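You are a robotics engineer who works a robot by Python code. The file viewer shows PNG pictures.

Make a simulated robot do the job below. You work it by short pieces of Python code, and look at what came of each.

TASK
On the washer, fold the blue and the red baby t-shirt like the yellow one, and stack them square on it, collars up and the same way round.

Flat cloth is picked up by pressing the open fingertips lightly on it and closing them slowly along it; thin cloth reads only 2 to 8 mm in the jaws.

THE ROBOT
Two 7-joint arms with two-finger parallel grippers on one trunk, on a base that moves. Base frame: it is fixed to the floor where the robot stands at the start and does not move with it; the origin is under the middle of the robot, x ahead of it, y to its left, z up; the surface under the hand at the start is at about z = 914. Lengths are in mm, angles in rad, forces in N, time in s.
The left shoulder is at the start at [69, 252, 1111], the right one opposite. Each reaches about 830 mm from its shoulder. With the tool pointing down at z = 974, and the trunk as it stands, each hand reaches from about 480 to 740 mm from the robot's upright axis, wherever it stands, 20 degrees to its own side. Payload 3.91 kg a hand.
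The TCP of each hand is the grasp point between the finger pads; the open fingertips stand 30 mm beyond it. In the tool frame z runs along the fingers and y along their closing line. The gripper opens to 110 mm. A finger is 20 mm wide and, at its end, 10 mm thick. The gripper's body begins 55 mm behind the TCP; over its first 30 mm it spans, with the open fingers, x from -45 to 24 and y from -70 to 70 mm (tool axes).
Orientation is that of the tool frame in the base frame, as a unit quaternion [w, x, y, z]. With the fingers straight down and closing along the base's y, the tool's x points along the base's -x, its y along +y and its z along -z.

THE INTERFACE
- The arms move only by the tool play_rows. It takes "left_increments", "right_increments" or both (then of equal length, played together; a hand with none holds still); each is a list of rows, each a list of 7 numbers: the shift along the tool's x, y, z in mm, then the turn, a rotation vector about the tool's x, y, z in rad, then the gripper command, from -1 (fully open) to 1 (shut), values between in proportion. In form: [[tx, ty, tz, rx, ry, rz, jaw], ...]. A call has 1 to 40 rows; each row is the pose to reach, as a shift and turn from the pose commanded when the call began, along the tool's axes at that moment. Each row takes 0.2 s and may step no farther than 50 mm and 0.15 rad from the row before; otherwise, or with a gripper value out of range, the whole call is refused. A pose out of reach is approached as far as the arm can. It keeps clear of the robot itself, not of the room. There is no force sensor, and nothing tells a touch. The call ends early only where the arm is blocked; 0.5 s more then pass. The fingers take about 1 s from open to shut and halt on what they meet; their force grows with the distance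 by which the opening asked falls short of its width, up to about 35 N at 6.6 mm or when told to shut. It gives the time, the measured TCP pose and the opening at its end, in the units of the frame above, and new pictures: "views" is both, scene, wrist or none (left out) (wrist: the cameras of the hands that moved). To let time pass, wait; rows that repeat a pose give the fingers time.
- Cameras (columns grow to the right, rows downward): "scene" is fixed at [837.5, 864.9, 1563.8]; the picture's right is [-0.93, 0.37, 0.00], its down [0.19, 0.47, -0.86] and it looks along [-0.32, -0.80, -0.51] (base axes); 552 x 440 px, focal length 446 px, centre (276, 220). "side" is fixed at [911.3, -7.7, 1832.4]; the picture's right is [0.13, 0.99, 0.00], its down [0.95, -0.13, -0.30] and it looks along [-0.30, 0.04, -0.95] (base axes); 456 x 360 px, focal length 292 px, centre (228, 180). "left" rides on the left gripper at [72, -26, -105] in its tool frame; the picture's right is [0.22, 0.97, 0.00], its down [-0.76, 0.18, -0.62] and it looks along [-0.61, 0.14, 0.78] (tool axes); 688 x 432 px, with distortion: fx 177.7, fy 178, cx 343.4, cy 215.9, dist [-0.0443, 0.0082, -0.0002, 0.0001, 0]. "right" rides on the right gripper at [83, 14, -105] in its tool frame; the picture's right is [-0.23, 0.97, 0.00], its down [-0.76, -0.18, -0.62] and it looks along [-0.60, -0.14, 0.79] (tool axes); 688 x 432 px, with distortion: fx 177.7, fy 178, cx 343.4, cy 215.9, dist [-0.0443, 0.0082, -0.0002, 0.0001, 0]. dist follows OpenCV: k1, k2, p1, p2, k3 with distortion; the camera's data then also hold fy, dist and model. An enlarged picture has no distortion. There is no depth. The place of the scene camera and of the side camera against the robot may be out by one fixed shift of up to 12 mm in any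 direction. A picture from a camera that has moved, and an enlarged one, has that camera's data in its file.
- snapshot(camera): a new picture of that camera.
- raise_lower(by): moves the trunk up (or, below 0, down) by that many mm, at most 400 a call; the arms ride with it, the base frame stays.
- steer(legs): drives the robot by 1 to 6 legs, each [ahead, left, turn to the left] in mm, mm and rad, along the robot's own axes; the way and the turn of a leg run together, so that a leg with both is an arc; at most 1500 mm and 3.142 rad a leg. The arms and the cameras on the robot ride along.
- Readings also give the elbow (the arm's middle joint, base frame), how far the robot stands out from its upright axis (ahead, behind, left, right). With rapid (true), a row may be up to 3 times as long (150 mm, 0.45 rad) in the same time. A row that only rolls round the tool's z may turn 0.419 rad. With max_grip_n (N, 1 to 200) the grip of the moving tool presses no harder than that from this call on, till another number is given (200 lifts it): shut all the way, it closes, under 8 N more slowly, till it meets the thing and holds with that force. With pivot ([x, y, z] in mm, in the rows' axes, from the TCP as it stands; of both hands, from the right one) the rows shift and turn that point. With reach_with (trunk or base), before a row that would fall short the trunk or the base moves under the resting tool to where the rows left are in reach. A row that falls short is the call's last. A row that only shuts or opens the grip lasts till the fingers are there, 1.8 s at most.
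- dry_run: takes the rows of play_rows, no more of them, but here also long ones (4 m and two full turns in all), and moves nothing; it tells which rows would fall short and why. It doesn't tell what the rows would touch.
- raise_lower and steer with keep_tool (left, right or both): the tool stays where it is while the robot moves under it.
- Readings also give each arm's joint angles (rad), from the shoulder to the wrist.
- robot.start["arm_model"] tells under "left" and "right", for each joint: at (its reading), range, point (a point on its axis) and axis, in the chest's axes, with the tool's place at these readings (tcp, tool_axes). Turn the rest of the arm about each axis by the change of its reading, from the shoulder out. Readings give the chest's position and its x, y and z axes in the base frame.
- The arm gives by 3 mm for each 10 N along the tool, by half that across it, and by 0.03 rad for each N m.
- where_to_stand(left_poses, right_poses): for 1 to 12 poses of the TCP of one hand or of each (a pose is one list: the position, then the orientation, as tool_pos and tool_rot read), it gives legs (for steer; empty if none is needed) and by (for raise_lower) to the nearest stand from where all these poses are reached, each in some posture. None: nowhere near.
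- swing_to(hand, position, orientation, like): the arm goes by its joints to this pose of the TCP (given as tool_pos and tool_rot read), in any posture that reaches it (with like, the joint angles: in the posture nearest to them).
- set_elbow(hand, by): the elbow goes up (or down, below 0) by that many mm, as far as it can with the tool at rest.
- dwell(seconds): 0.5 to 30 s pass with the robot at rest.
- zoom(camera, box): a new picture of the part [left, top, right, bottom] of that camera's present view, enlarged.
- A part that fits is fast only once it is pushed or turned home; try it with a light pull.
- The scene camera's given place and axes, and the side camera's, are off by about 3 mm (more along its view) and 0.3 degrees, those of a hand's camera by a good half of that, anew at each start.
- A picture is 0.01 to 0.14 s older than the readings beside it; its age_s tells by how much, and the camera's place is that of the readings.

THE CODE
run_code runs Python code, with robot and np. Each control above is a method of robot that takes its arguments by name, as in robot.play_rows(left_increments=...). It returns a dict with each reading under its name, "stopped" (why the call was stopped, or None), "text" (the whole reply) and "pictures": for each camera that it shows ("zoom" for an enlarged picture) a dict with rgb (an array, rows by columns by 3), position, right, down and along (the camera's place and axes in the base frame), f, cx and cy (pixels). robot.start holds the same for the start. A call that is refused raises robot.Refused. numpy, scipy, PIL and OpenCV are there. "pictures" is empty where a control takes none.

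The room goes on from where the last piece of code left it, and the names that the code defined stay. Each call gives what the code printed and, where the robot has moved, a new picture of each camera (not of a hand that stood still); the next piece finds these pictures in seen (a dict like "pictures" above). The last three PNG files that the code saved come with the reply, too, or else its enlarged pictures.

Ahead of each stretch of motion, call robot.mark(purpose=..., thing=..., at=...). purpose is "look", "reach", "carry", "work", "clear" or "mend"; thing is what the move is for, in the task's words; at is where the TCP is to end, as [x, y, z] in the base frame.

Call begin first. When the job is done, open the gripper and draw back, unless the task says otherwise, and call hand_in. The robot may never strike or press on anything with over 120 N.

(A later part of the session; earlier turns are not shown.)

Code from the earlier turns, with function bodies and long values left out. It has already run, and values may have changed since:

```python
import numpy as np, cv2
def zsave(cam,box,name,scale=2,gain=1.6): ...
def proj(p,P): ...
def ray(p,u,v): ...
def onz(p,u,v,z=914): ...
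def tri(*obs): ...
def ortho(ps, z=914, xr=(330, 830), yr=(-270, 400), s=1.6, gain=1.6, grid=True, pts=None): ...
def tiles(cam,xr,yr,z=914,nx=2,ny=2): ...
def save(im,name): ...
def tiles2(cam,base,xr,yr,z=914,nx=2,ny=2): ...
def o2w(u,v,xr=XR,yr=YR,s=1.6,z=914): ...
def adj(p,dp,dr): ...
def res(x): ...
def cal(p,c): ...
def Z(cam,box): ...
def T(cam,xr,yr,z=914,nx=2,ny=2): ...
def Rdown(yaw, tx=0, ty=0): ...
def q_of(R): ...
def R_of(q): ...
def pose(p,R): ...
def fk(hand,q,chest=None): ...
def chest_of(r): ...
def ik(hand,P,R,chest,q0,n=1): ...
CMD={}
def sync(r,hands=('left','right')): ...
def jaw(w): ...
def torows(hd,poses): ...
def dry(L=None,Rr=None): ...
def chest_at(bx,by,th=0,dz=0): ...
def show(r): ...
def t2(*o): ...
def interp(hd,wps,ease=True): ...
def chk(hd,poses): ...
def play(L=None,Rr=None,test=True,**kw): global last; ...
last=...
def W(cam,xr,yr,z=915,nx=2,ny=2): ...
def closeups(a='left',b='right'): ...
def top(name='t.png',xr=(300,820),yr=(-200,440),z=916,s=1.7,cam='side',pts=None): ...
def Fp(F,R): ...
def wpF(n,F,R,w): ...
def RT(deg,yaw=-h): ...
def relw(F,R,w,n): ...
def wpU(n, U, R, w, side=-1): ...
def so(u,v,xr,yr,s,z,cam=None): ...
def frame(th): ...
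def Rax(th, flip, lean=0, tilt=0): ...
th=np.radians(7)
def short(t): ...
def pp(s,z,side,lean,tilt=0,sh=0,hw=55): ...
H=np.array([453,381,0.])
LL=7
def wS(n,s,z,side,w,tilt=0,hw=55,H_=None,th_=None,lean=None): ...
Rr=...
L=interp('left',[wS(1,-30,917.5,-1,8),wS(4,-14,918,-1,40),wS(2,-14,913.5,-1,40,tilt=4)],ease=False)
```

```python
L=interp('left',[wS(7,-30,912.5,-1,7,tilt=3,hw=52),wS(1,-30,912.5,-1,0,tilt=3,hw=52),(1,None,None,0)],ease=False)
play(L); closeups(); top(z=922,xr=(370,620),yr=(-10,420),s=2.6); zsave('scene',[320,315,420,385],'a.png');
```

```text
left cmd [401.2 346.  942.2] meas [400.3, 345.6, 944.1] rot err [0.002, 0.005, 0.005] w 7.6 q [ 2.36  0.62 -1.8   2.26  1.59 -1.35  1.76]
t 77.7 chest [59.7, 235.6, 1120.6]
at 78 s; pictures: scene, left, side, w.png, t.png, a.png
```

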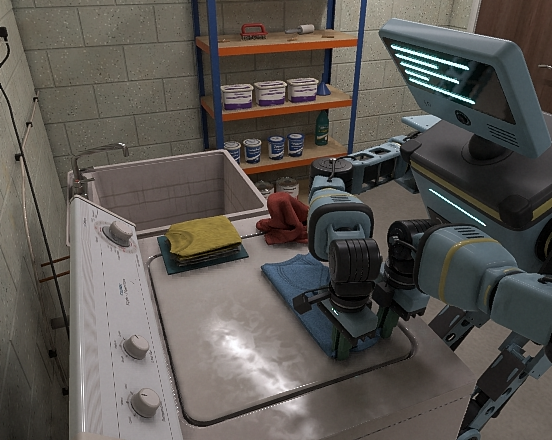

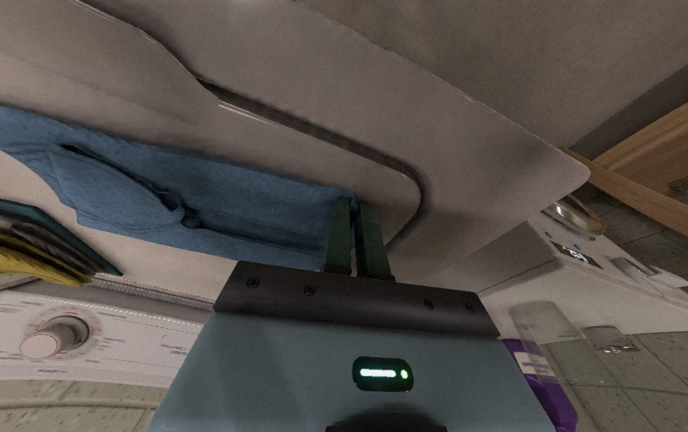

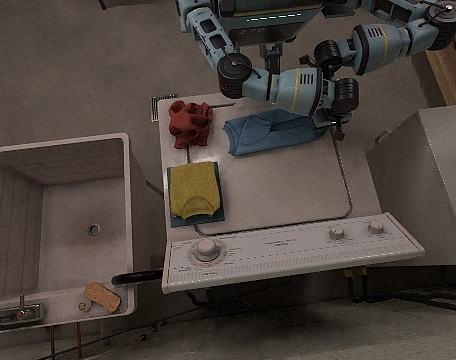

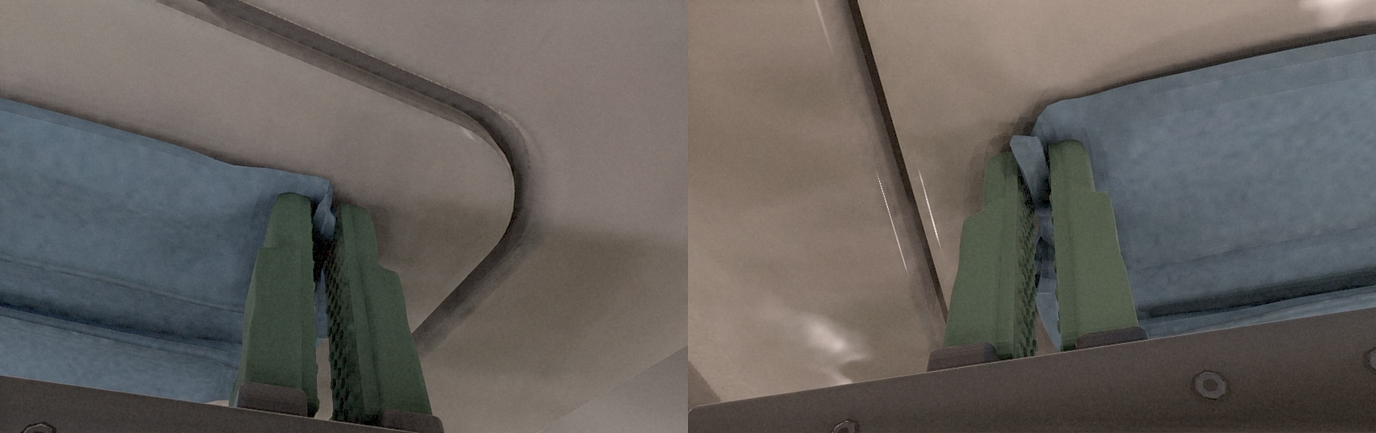

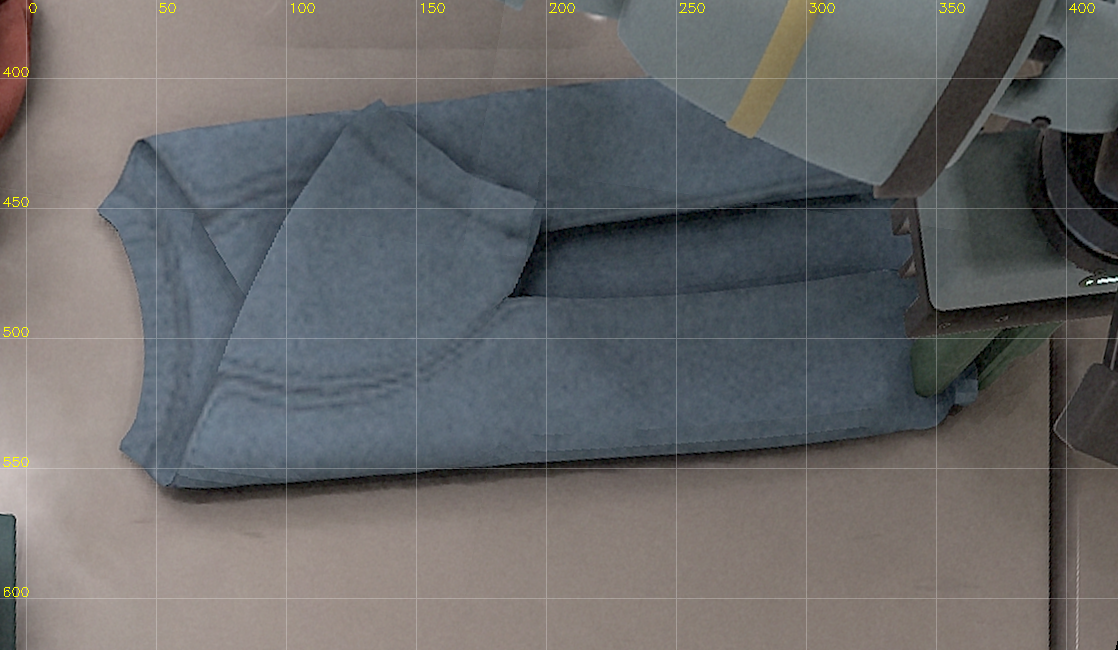

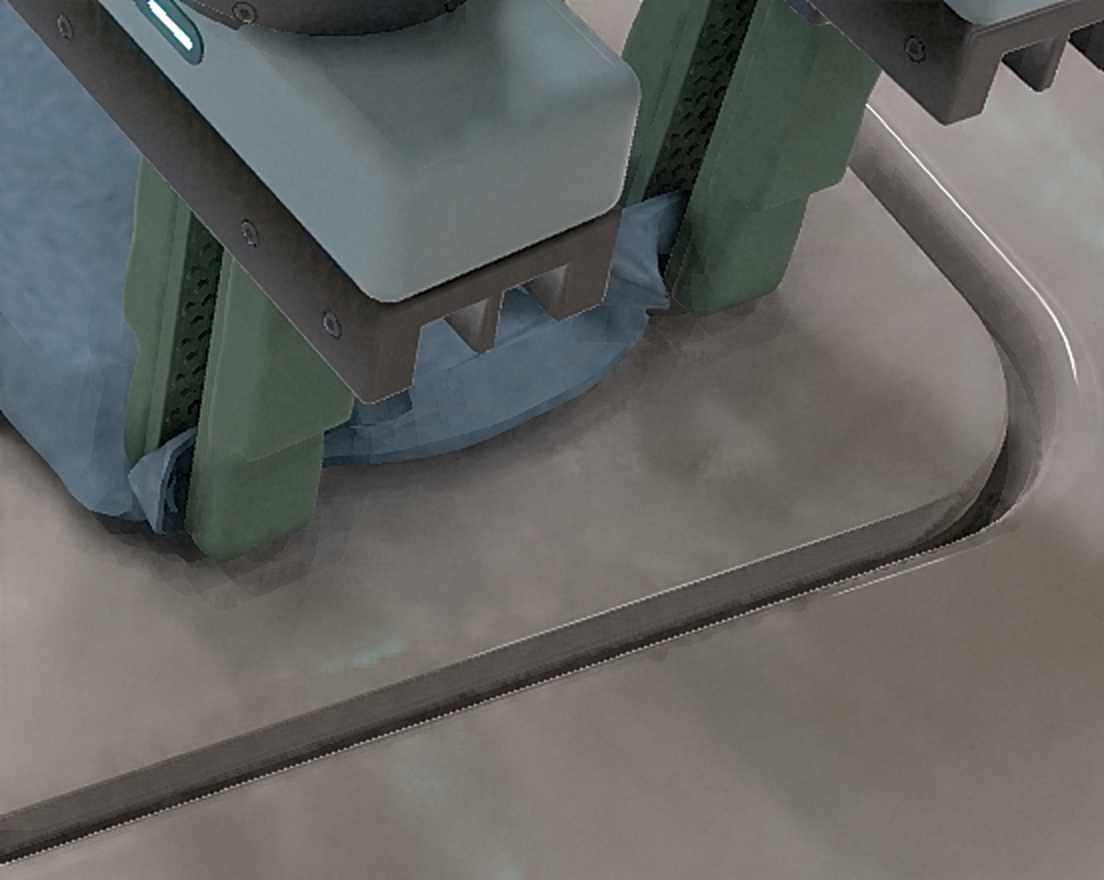

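```python
H2=H+np.array([7,0,0])
L=interp('left',[wS(3,-42,955,-1,0,tilt=0,hw=53),wS(5,-105,1022,-1,0,tilt=-6,hw=54,H_=H2)])
Rr=interp('right',[wS(3,-42,955,1,0,tilt=0),wS(5,-105,1022,1,0,tilt=-6,H_=H2)])
robot.mark(purpose='work',thing='blue t-shirt',at=[543,90,965])
play(L,Rr)
def steer(legs,**kw):
    global last
    c0=chest_of(last); last=robot.steer(legs=legs,**kw); c1=chest_of(last)
    print('steer',last['stopped'],last['robot x, y, heading'],last['chest position'],last['left_tool_pos'],last['right_tool_pos'],last['left_width'],last['right_width'])
    sync(last)
steer([[0,-140,0]])
zsave('scene',[230,200,420,370],'a.png'); top(z=918,xr=(370,620),yr=(-10,420),s=2.6)
```

```text
left cmd [ 415.9  266.7 1051.6] meas [416.8, 267.3, 1052.2] rot err [0.0, 0.001, 0.003] w 4.6 q [ 2.54  0.29 -1.66  1.9   1.9  -1.6   1.7 ]
right cmd [ 527.8  280.4 1051.8] meas [528.0, 280.8, 1051.8] rot err [-0.0, -0.003, 0.002] w 6.9 q [ 2.22  0.07 -1.37  1.3  -1.44  1.72  1.13]
t 79.8 chest [60.3, 235.7, 1120.4]
steer None [10.4, 98.4, -0.003] [60.2, 96.8, 1120.6] [416.3, 128.7, 1051.9] [527.7, 142.7, 1051.5] 4.6 6.9
at 82 s; pictures: scene, right, left, side, a.png, t.png
```

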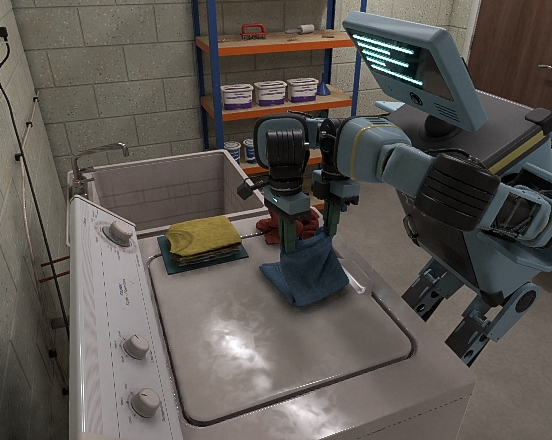

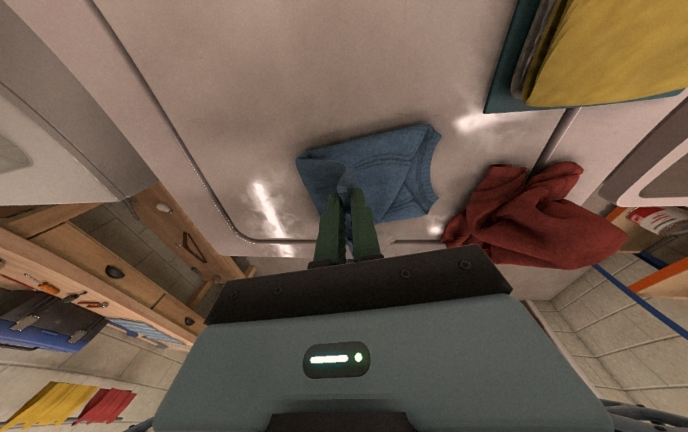

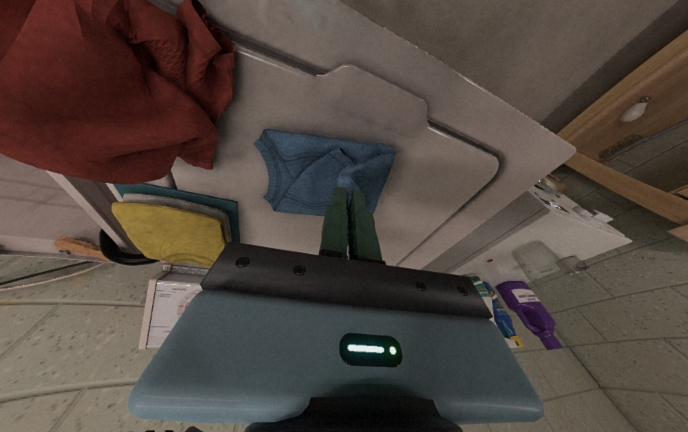

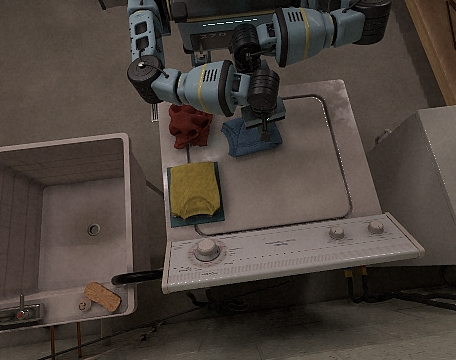

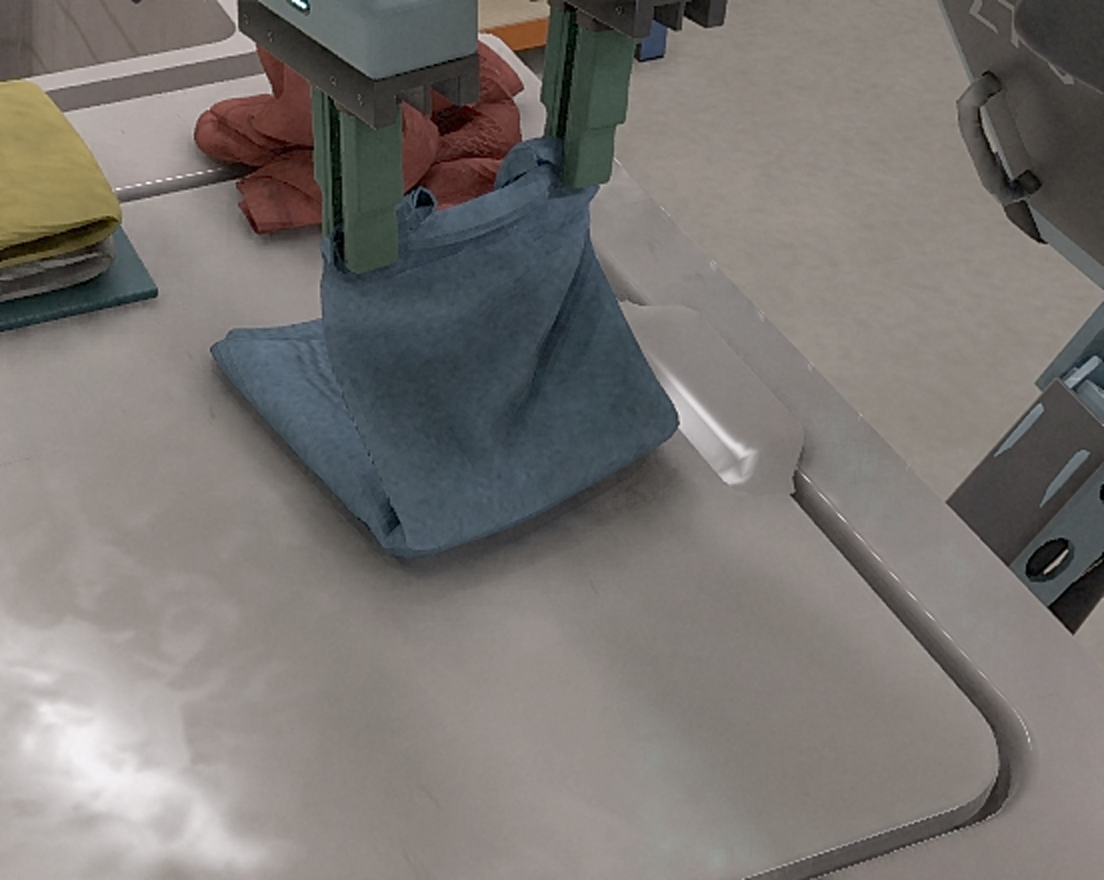

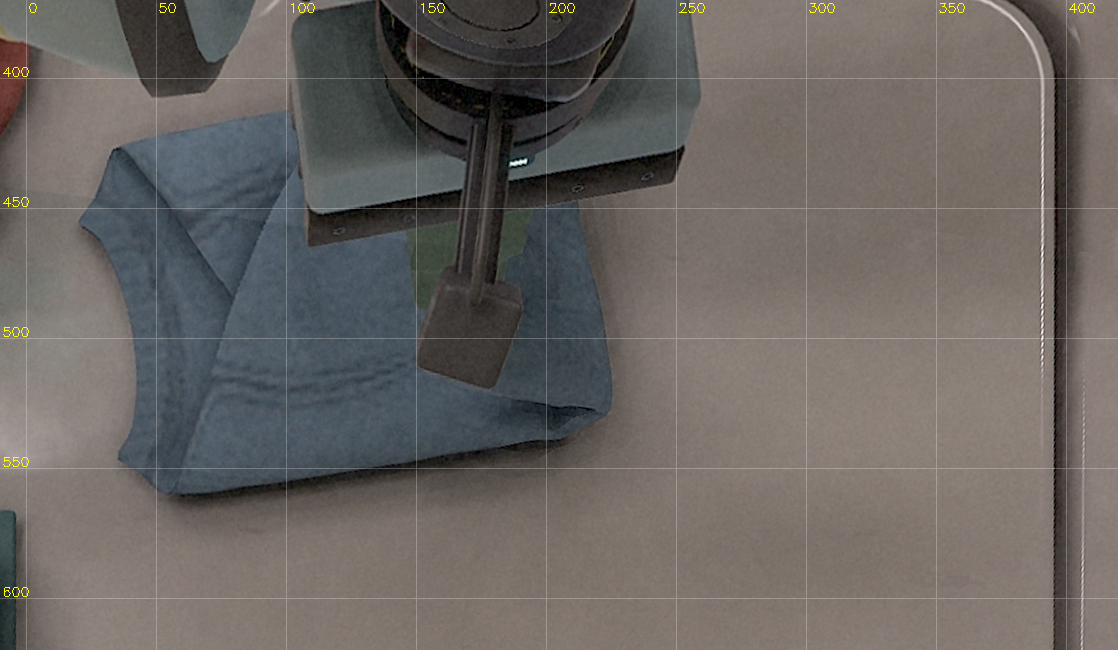

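```python
th=np.radians(9); H=np.array([488,81,0.])
L=interp('left',[wS(4,18,985,-1,0,tilt=-17),wS(4,0,942,-1,0,tilt=-25)])
Rr=interp('right',[wS(4,18,985,1,0,tilt=-17),wS(4,0,942,1,0,tilt=-25)])
play(L,Rr); closeups(); zsave('scene',[230,220,380,330],'a.png'); top(z=922,xr=(370,620),yr=(-10,280),s=3)
```

```text
left cmd [432.   59.4 969. ] meas [431.7, 58.4, 969.3] rot err [0.002, 0.001, -0.0] w 4.3 q [ 2.42 -0.14 -1.83  1.51  1.87 -1.75  1.68]
right cmd [544.3  77.1 969.2] meas [543.8, 76.3, 969.6] rot err [0.001, -0.004, -0.002] w 6.9 q [ 1.94  0.4  -1.29  1.53 -1.46  1.44  0.96]
t 84.0 chest [60.2, 95.8, 1120.7]
at 84 s; pictures: scene, right, left, side, w.png, a.png, t.png
```

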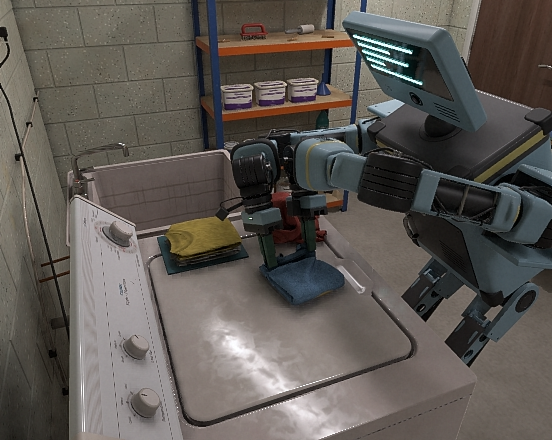

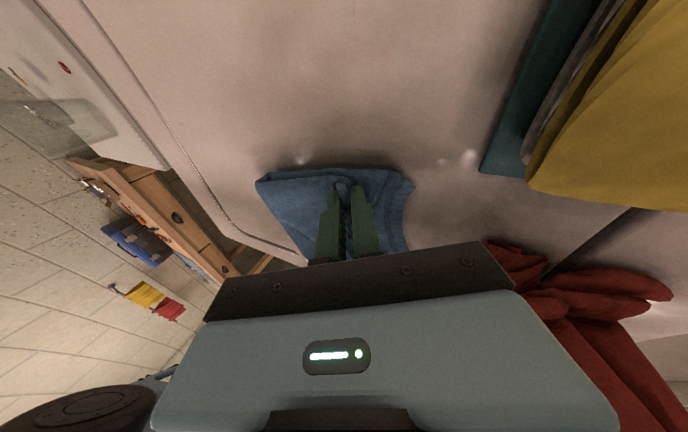

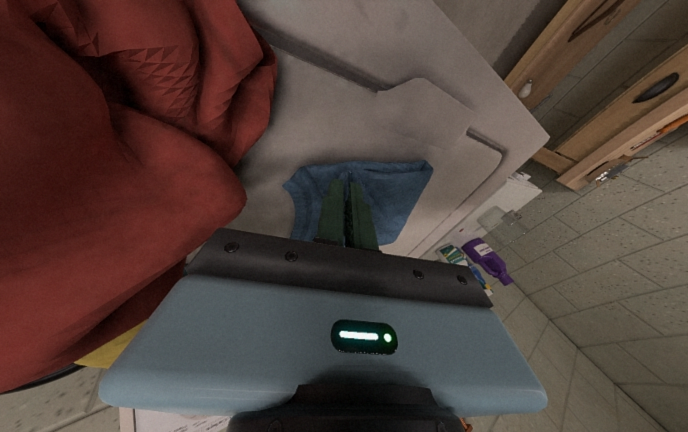

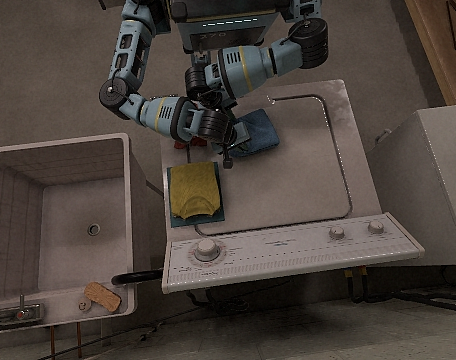

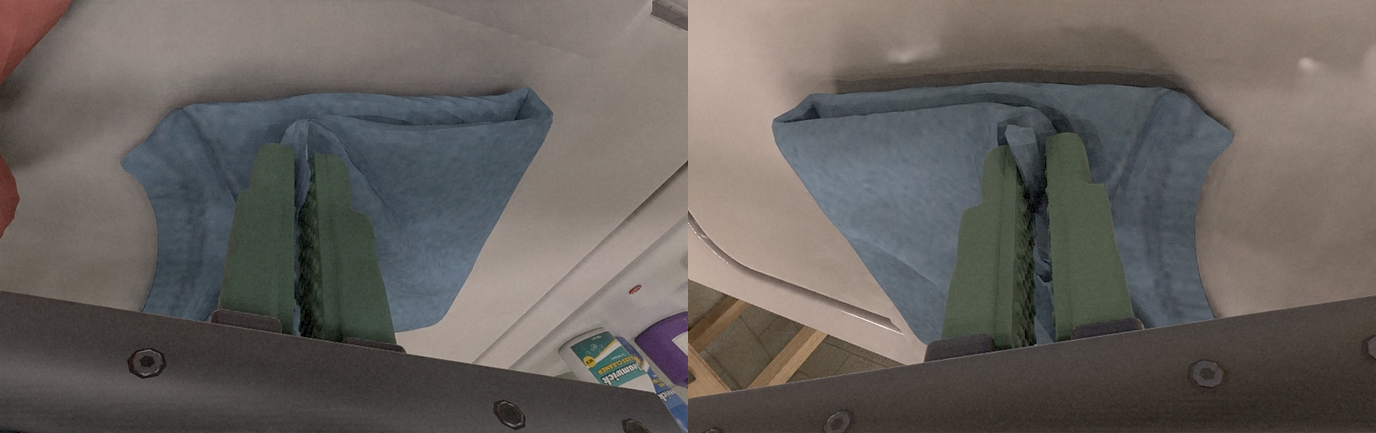

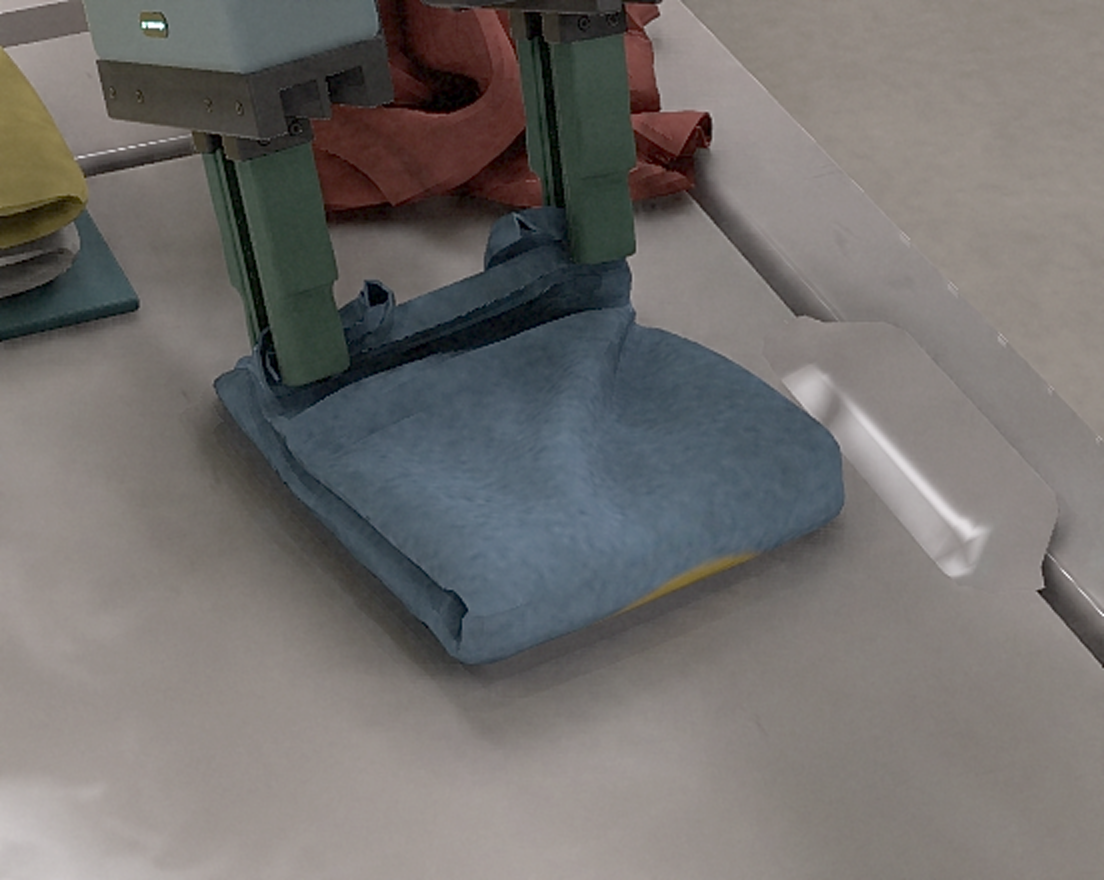

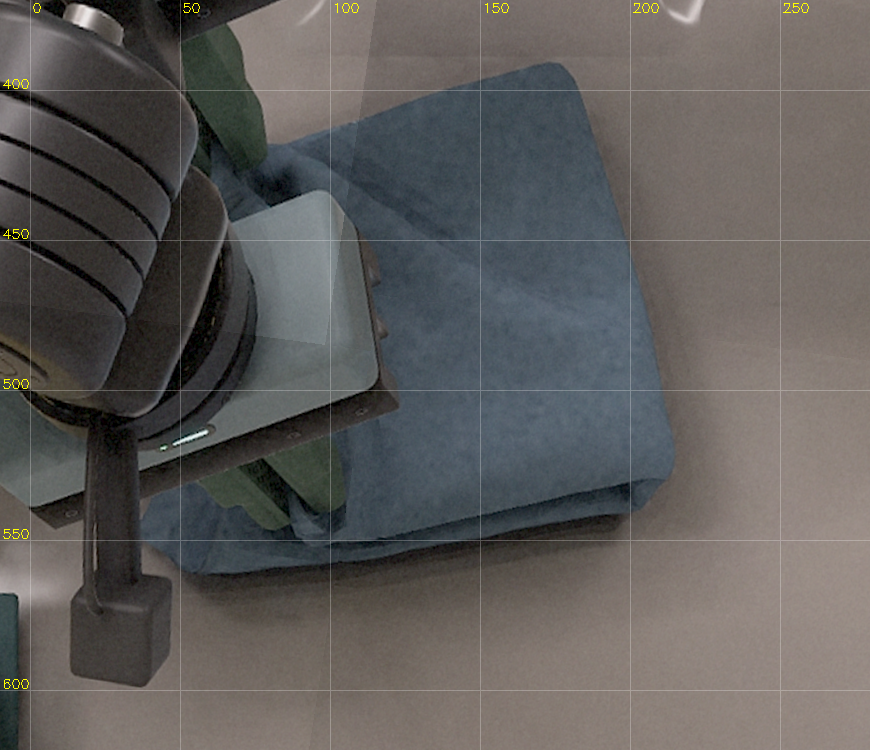

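```python
xr=(370,590); yr=(0,240)
a=ortho(W('left',xr,yr,nx=1,ny=1),z=918,xr=xr,yr=yr,s=3); b=ortho(W('right',xr,yr,nx=1,ny=1),z=918,xr=xr,yr=yr,s=3)
save(np.hstack([a,b]),'a.png')
```

```text
at 84 s; pictures: a.png
```

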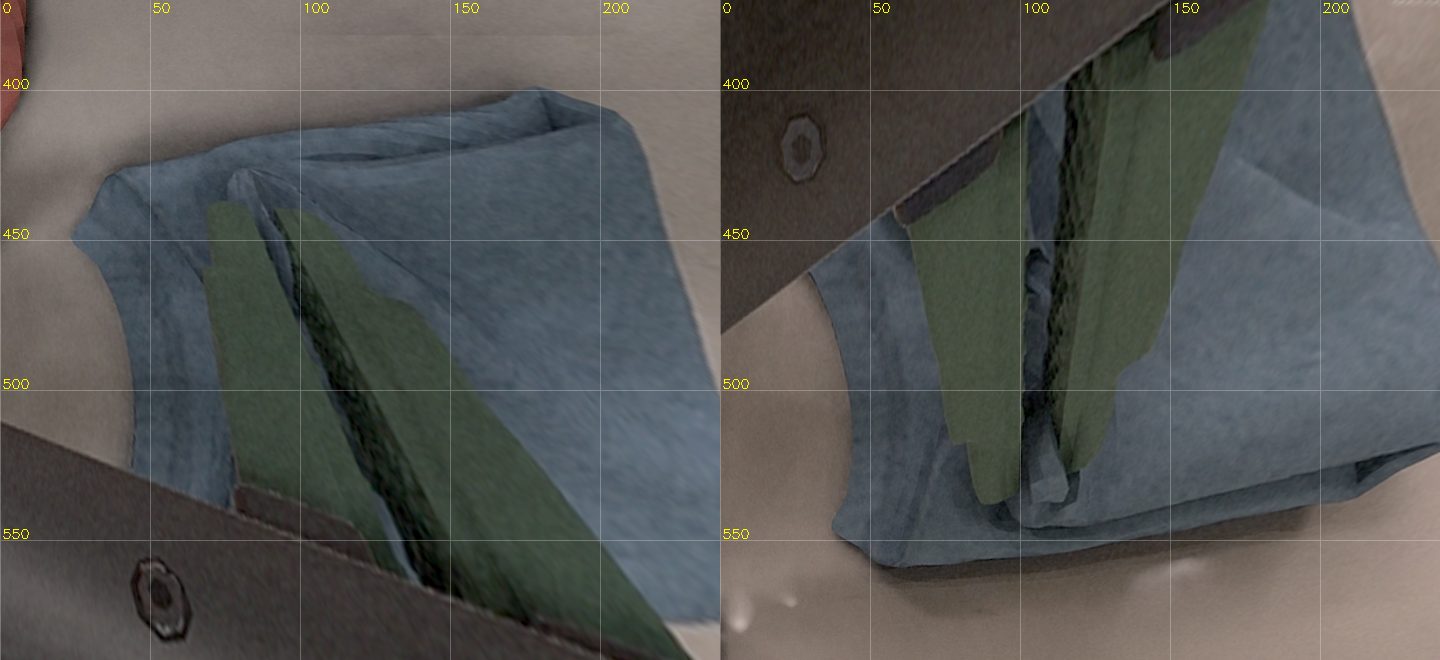

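```python
def relS(n,s,z,side,w,tilt,w0=6,**k):
    n,P,R,_=wS(n,s,z,side,w,tilt=tilt,**k); u=R[:,1]*np.sign(R[2,1]); return (n,P+u*(w-w0)/2,R,w)
L=interp('left',[wS(3,14,937,-1,0,tilt=-25,hw=56),relS(4,14,937,-1,30,-25,hw=56),(1,None,None,30)],ease=False)
Rr=interp('right',[wS(3,2,937,1,0,tilt=-25,hw=57),relS(4,2,937,1,32,-25,hw=57),(1,None,None,32)],ease=False)
robot.mark(purpose='clear',thing='blue t-shirt',at=list(Rr[-1][0]))
play(L,Rr); closeups(); zsave('scene',[230,220,380,330],'a.png'); top(z=928,xr=(370,620),yr=(-10,280),s=3)
```

```text
left cmd [427.2  83.8 969.1] meas [427.4, 82.6, 969.6] rot err [-0.0, -0.001, 0.001] w 30.4 q [ 2.44 -0.06 -1.85  1.61  1.88 -1.72  1.71]
right cmd [544.1  91.  969.7] meas [543.7, 90.5, 969.7] rot err [-0.002, -0.002, -0.002] w 31.7 q [ 1.95  0.36 -1.29  1.51 -1.46  1.43  0.98]
t 86.0 chest [60.3, 95.8, 1120.3]
at 86 s; pictures: scene, right, left, side, w.png, a.png, t.png
```

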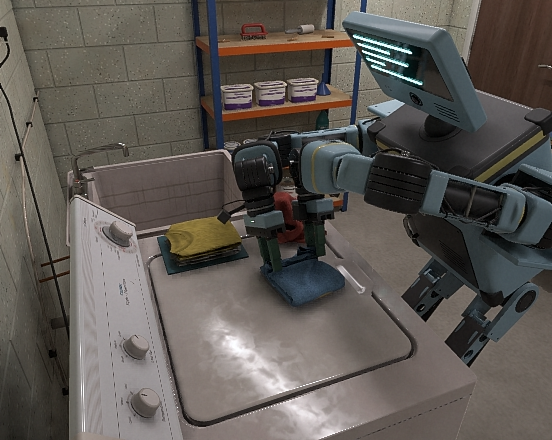

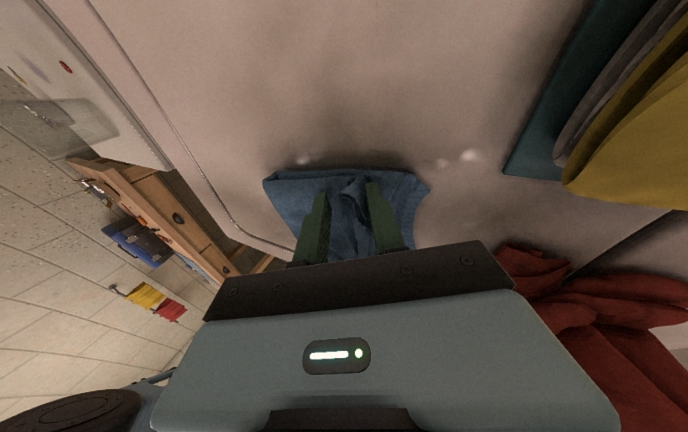

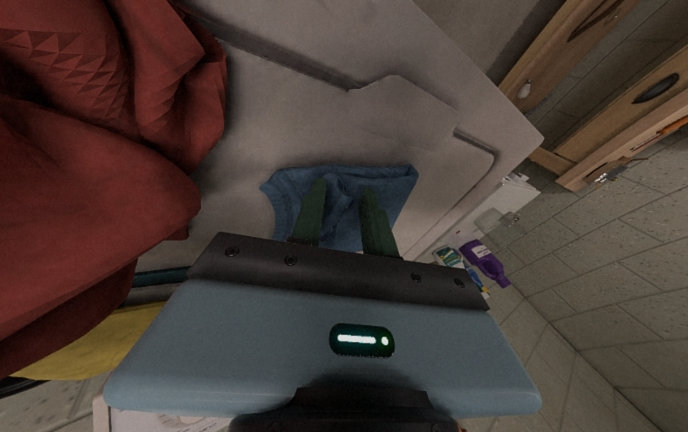

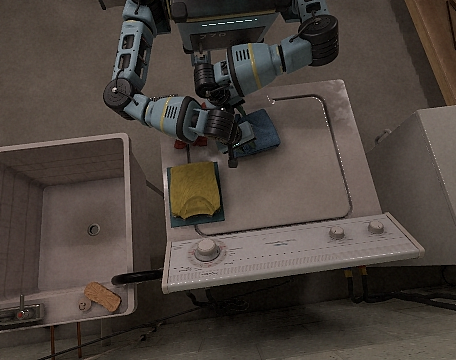

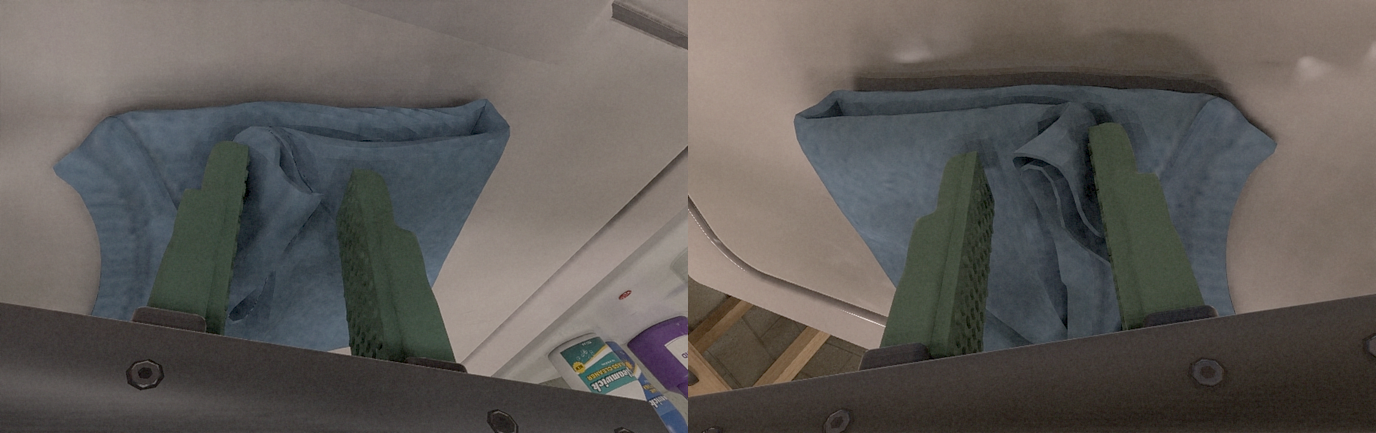

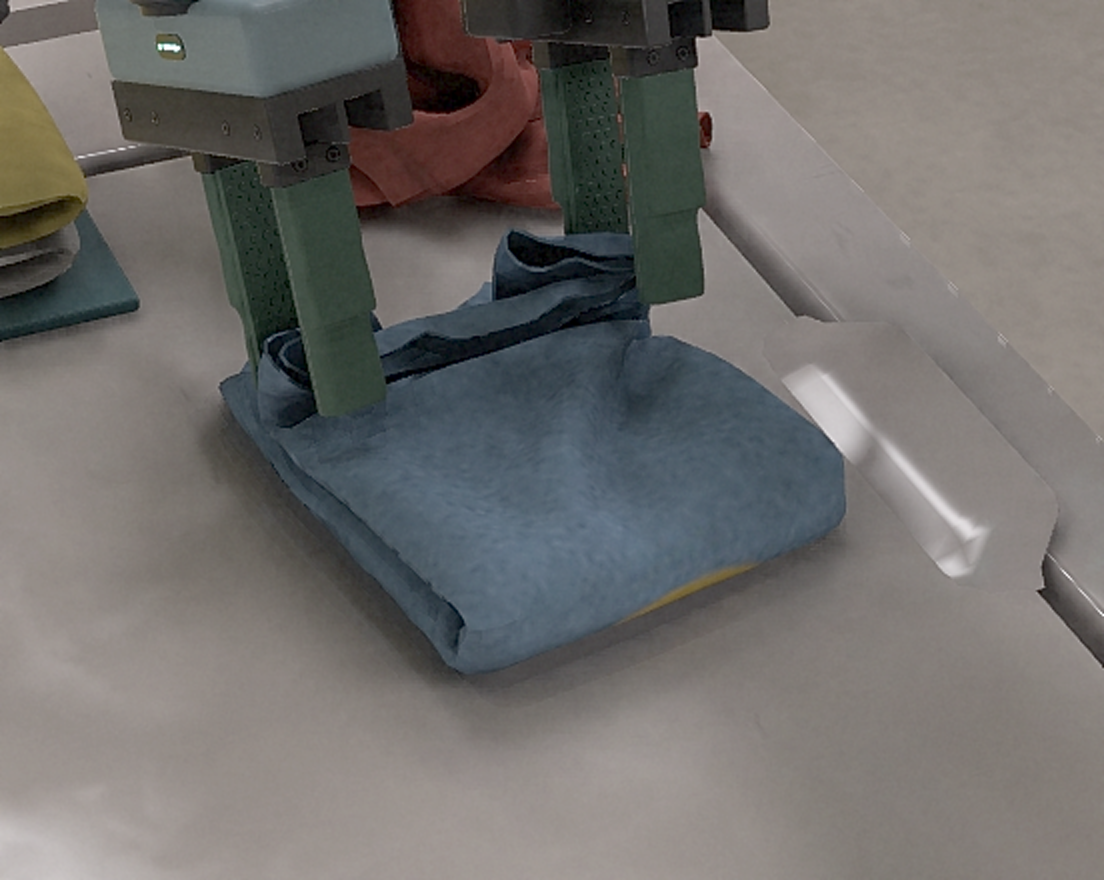

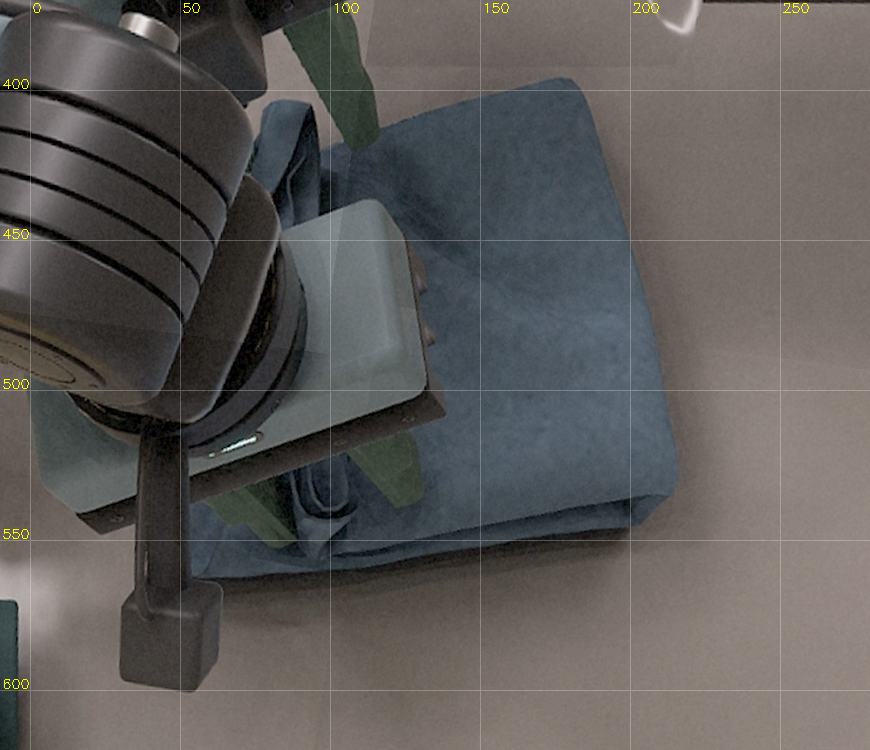

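```python
def trS(n,s,z,side,w,tilt,**k):
    # s,z: pad tip of the +a (trailing) finger
    n,P,R,_=wS(n,s,z,side,w,tilt=tilt,**k); a,b=frame(k.get('th_',th)); u=R[:,1]*np.sign(R[:,1]@a); return (n,P-u*w/2,R,w)
L=interp('left',[trS(3,22,942,-1,34,-10,hw=52),trS(3,-6,940,-1,32,-4,hw=52),trS(4,-40,937,-1,24,-2,hw=52),trS(3,-36,975,-1,24,0,hw=55)])
Rr=interp('right',[trS(3,14,942,1,34,-10,hw=56),trS(3,-12,940,1,32,-4,hw=56),trS(4,-42,937,1,24,-2,hw=56),trS(3,-36,975,1,24,0,hw=56)])
robot.mark(purpose='work',thing='blue t-shirt',at=list(Rr[-1][0]))
play(L,Rr); closeups(); zsave('scene',[230,220,380,330],'a.png'); top(z=928,xr=(370,620),yr=(-10,280),s=3)
```

```text
left cmd [ 437.6   24.4 1004.8] meas [437.3, 22.9, 1005.5] rot err [0.0, 0.004, -0.003] w 23.8 q [ 2.44  0.02 -1.69  1.65  1.8  -1.46  1.75]
right cmd [ 550.8   42.4 1005. ] meas [550.7, 40.9, 1005.0] rot err [0.002, 0.004, -0.001] w 23.8 q [ 2.15  0.3  -1.42  1.45 -1.52  1.75  1.01]
t 89.2 chest [60.4, 95.8, 1120.2]
at 89 s; pictures: scene, right, left, side, w.png, a.png, t.png
```

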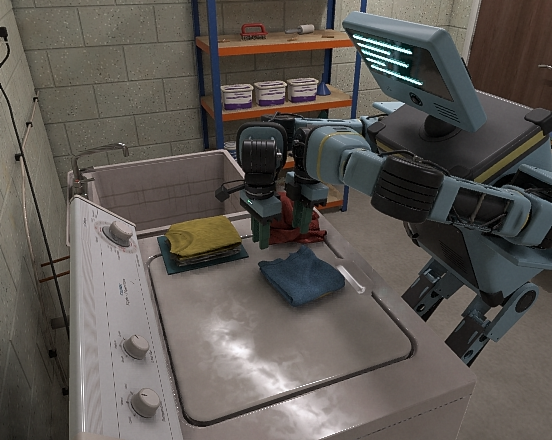

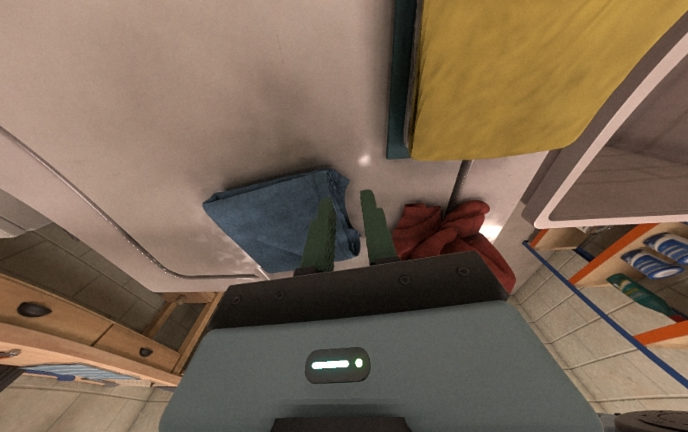

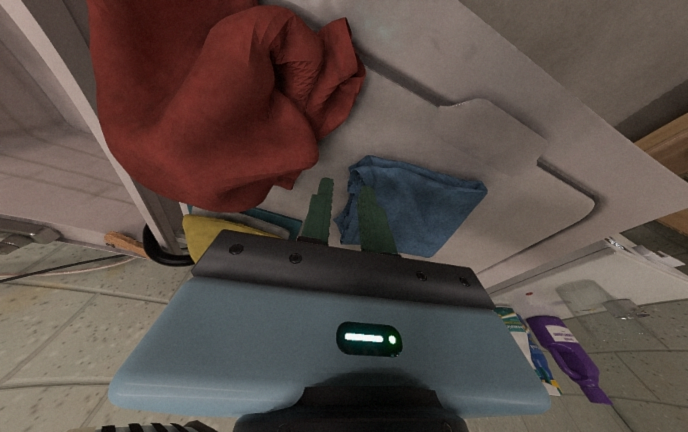

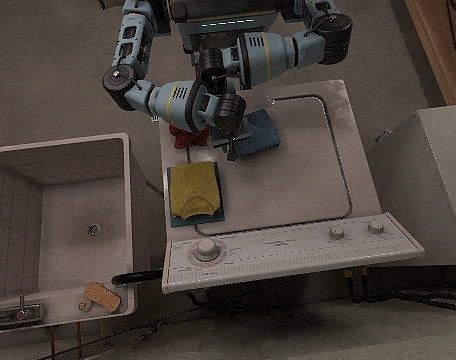

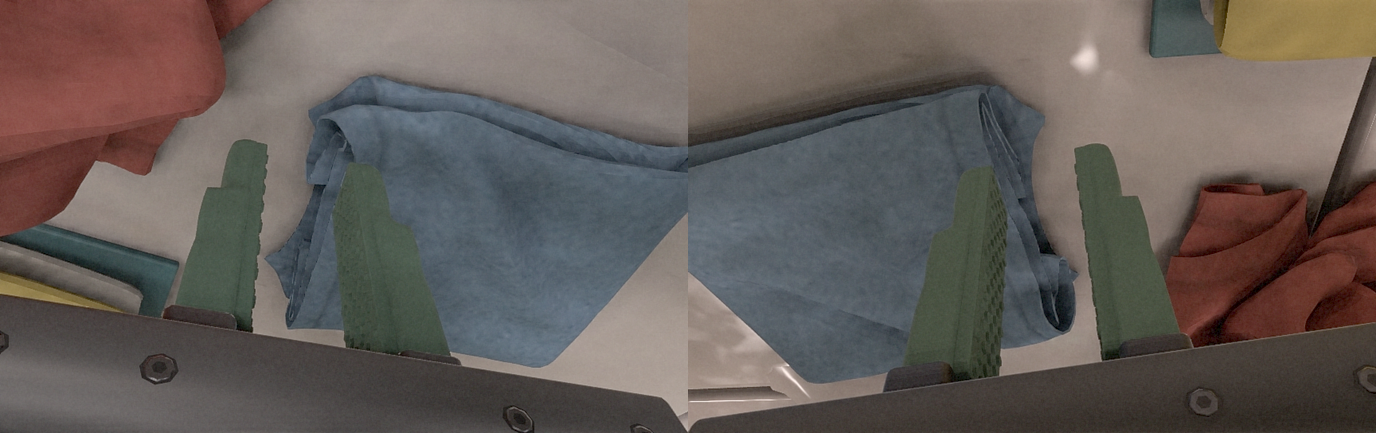

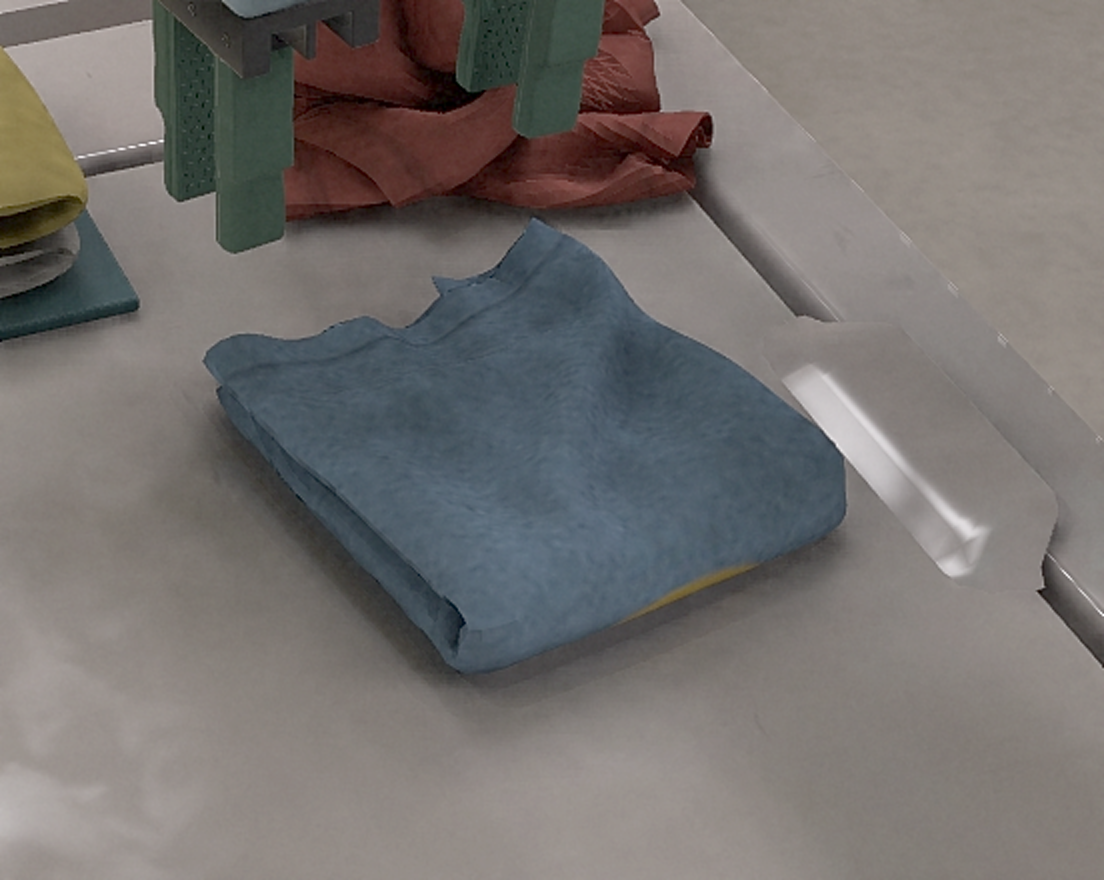

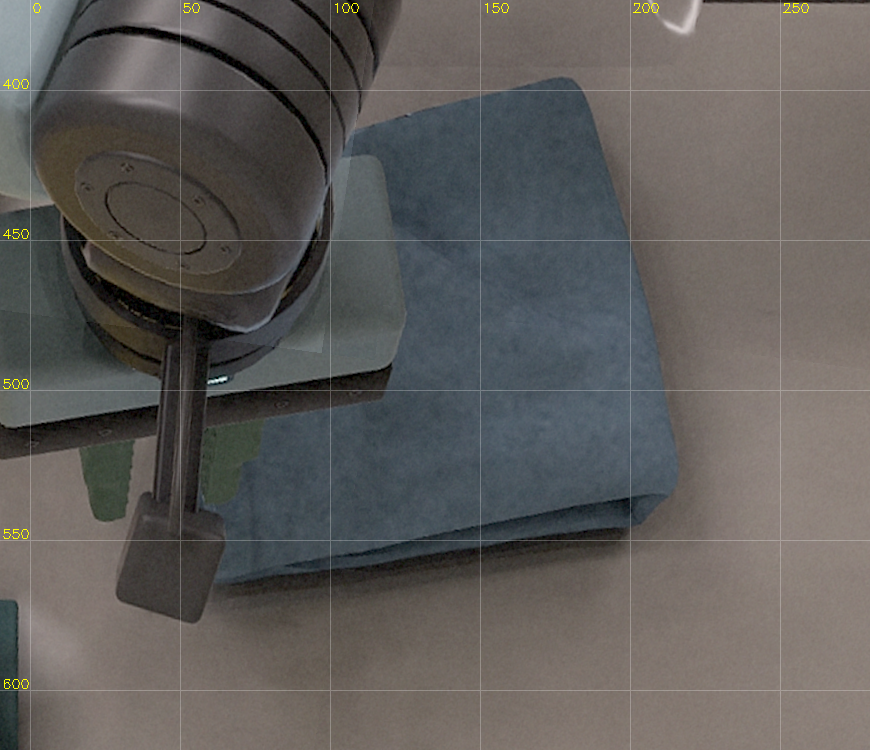

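```python
def wI(n,s,z,side,w,tilt,**k):
    # s,z: pad tip of the -a (inner) finger
    n,P,R,_=wS(n,s,z,side,w,tilt=tilt,**k); a,b=frame(k.get('th_',th)); u=R[:,1]*np.sign(R[:,1]@a); return (n,P+u*w/2,R,w)
th=np.radians(12); H=np.array([464,199,0.])
def both(f): return [f(-1),f(1)]
def chain(hd,wps):
    return [(P,R,jaw(w if w is not None else 0)) for n,P,R,w in wps]
for by in (0,):
  out=[]
  for side in (-1,1):
    w=[wI(1,-33,960,side,38,9,hw=52),wI(1,-33,918,side,38,9,hw=52),wI(1,-33,918,side,12,25,hw=52),wS(1,-60,1020,side,0,10,hw=52),wS(1,-70,1110,side,0,0,hw=52)]
    for t,Hc,z,tl in [(-20,(540,125),1135,-10),(-55,(630,105),1140,-25),(-90,(735,96),1140,-40),(-90,(740,96),1100,-40),(-90,(700,96),1040,-35),(-90,(602,96),965,-28)]:
        w.append(wS(1,0,z,side,0,tl,hw=52,H_=np.array([*Hc,0.]),th_=np.radians(t)))
    out.append(chain('x',w))
  print(dry(*out)['text'])
```

```text
left hand would fall short: row 4 (row 4: the arm would meet the other arm; short by 82.0 mm and 0.192 rad; another posture of the arm reaches the last pose; with reach_with the robot looks for a place from which the rows are in reach)
right hand would fall short: row 3, 4 (row 3: the arm would meet the robot's body; short by 4.0 mm and 0.209 rad; the last pose is in reach with the trunk moved by -100.0 mm; with reach_with the robot looks for a place from which the rows are in reach)
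at 89 s; pictures: scene, side
```

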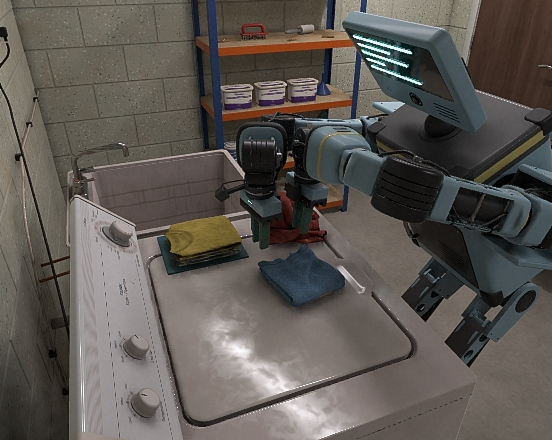

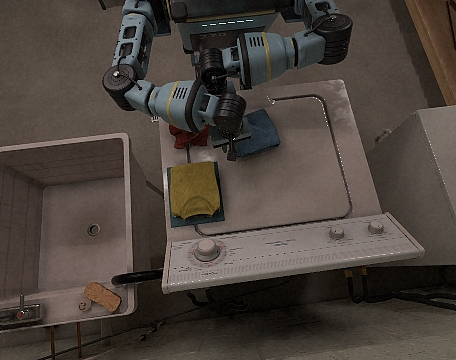

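```python
L=interp('left',[wI(8,-33,958,-1,40,9,hw=52)])
Rr=interp('right',[wI(8,-33,958,1,40,9,hw=52)])
robot.mark(purpose='reach',thing='blue t-shirt',at=list(wI(8,-33,918,1,40,9,hw=52)[1]))
play(L,Rr); closeups()
xr=(370,590); yr=(100,280)
a=ortho(W('left',xr,yr,nx=1,ny=1),z=924,xr=xr,yr=yr,s=3.5); b=ortho(W('right',xr,yr,nx=1,ny=1),z=924,xr=xr,yr=yr,s=3.5)
save(np.hstack([a,b]),'a.png'); top(z=925,xr=(370,620),yr=(-10,280),s=3)
```

```text
left cmd [411.3 179.  984.3] meas [410.9, 177.5, 984.8] rot err [0.001, 0.001, -0.002] w 39.6 q [ 2.42  0.59 -1.72  2.2   1.67 -1.32  1.83]
right cmd [516.6 201.4 984.5] meas [516.4, 200.4, 984.8] rot err [0.004, 0.005, -0.003] w 40.3 q [ 2.18 -0.22 -1.51  1.06 -1.57  1.79  1.06]
t 91.5 chest [60.4, 95.7, 1119.9]
at 92 s; pictures: scene, right, left, side, w.png, a.png, t.png
```

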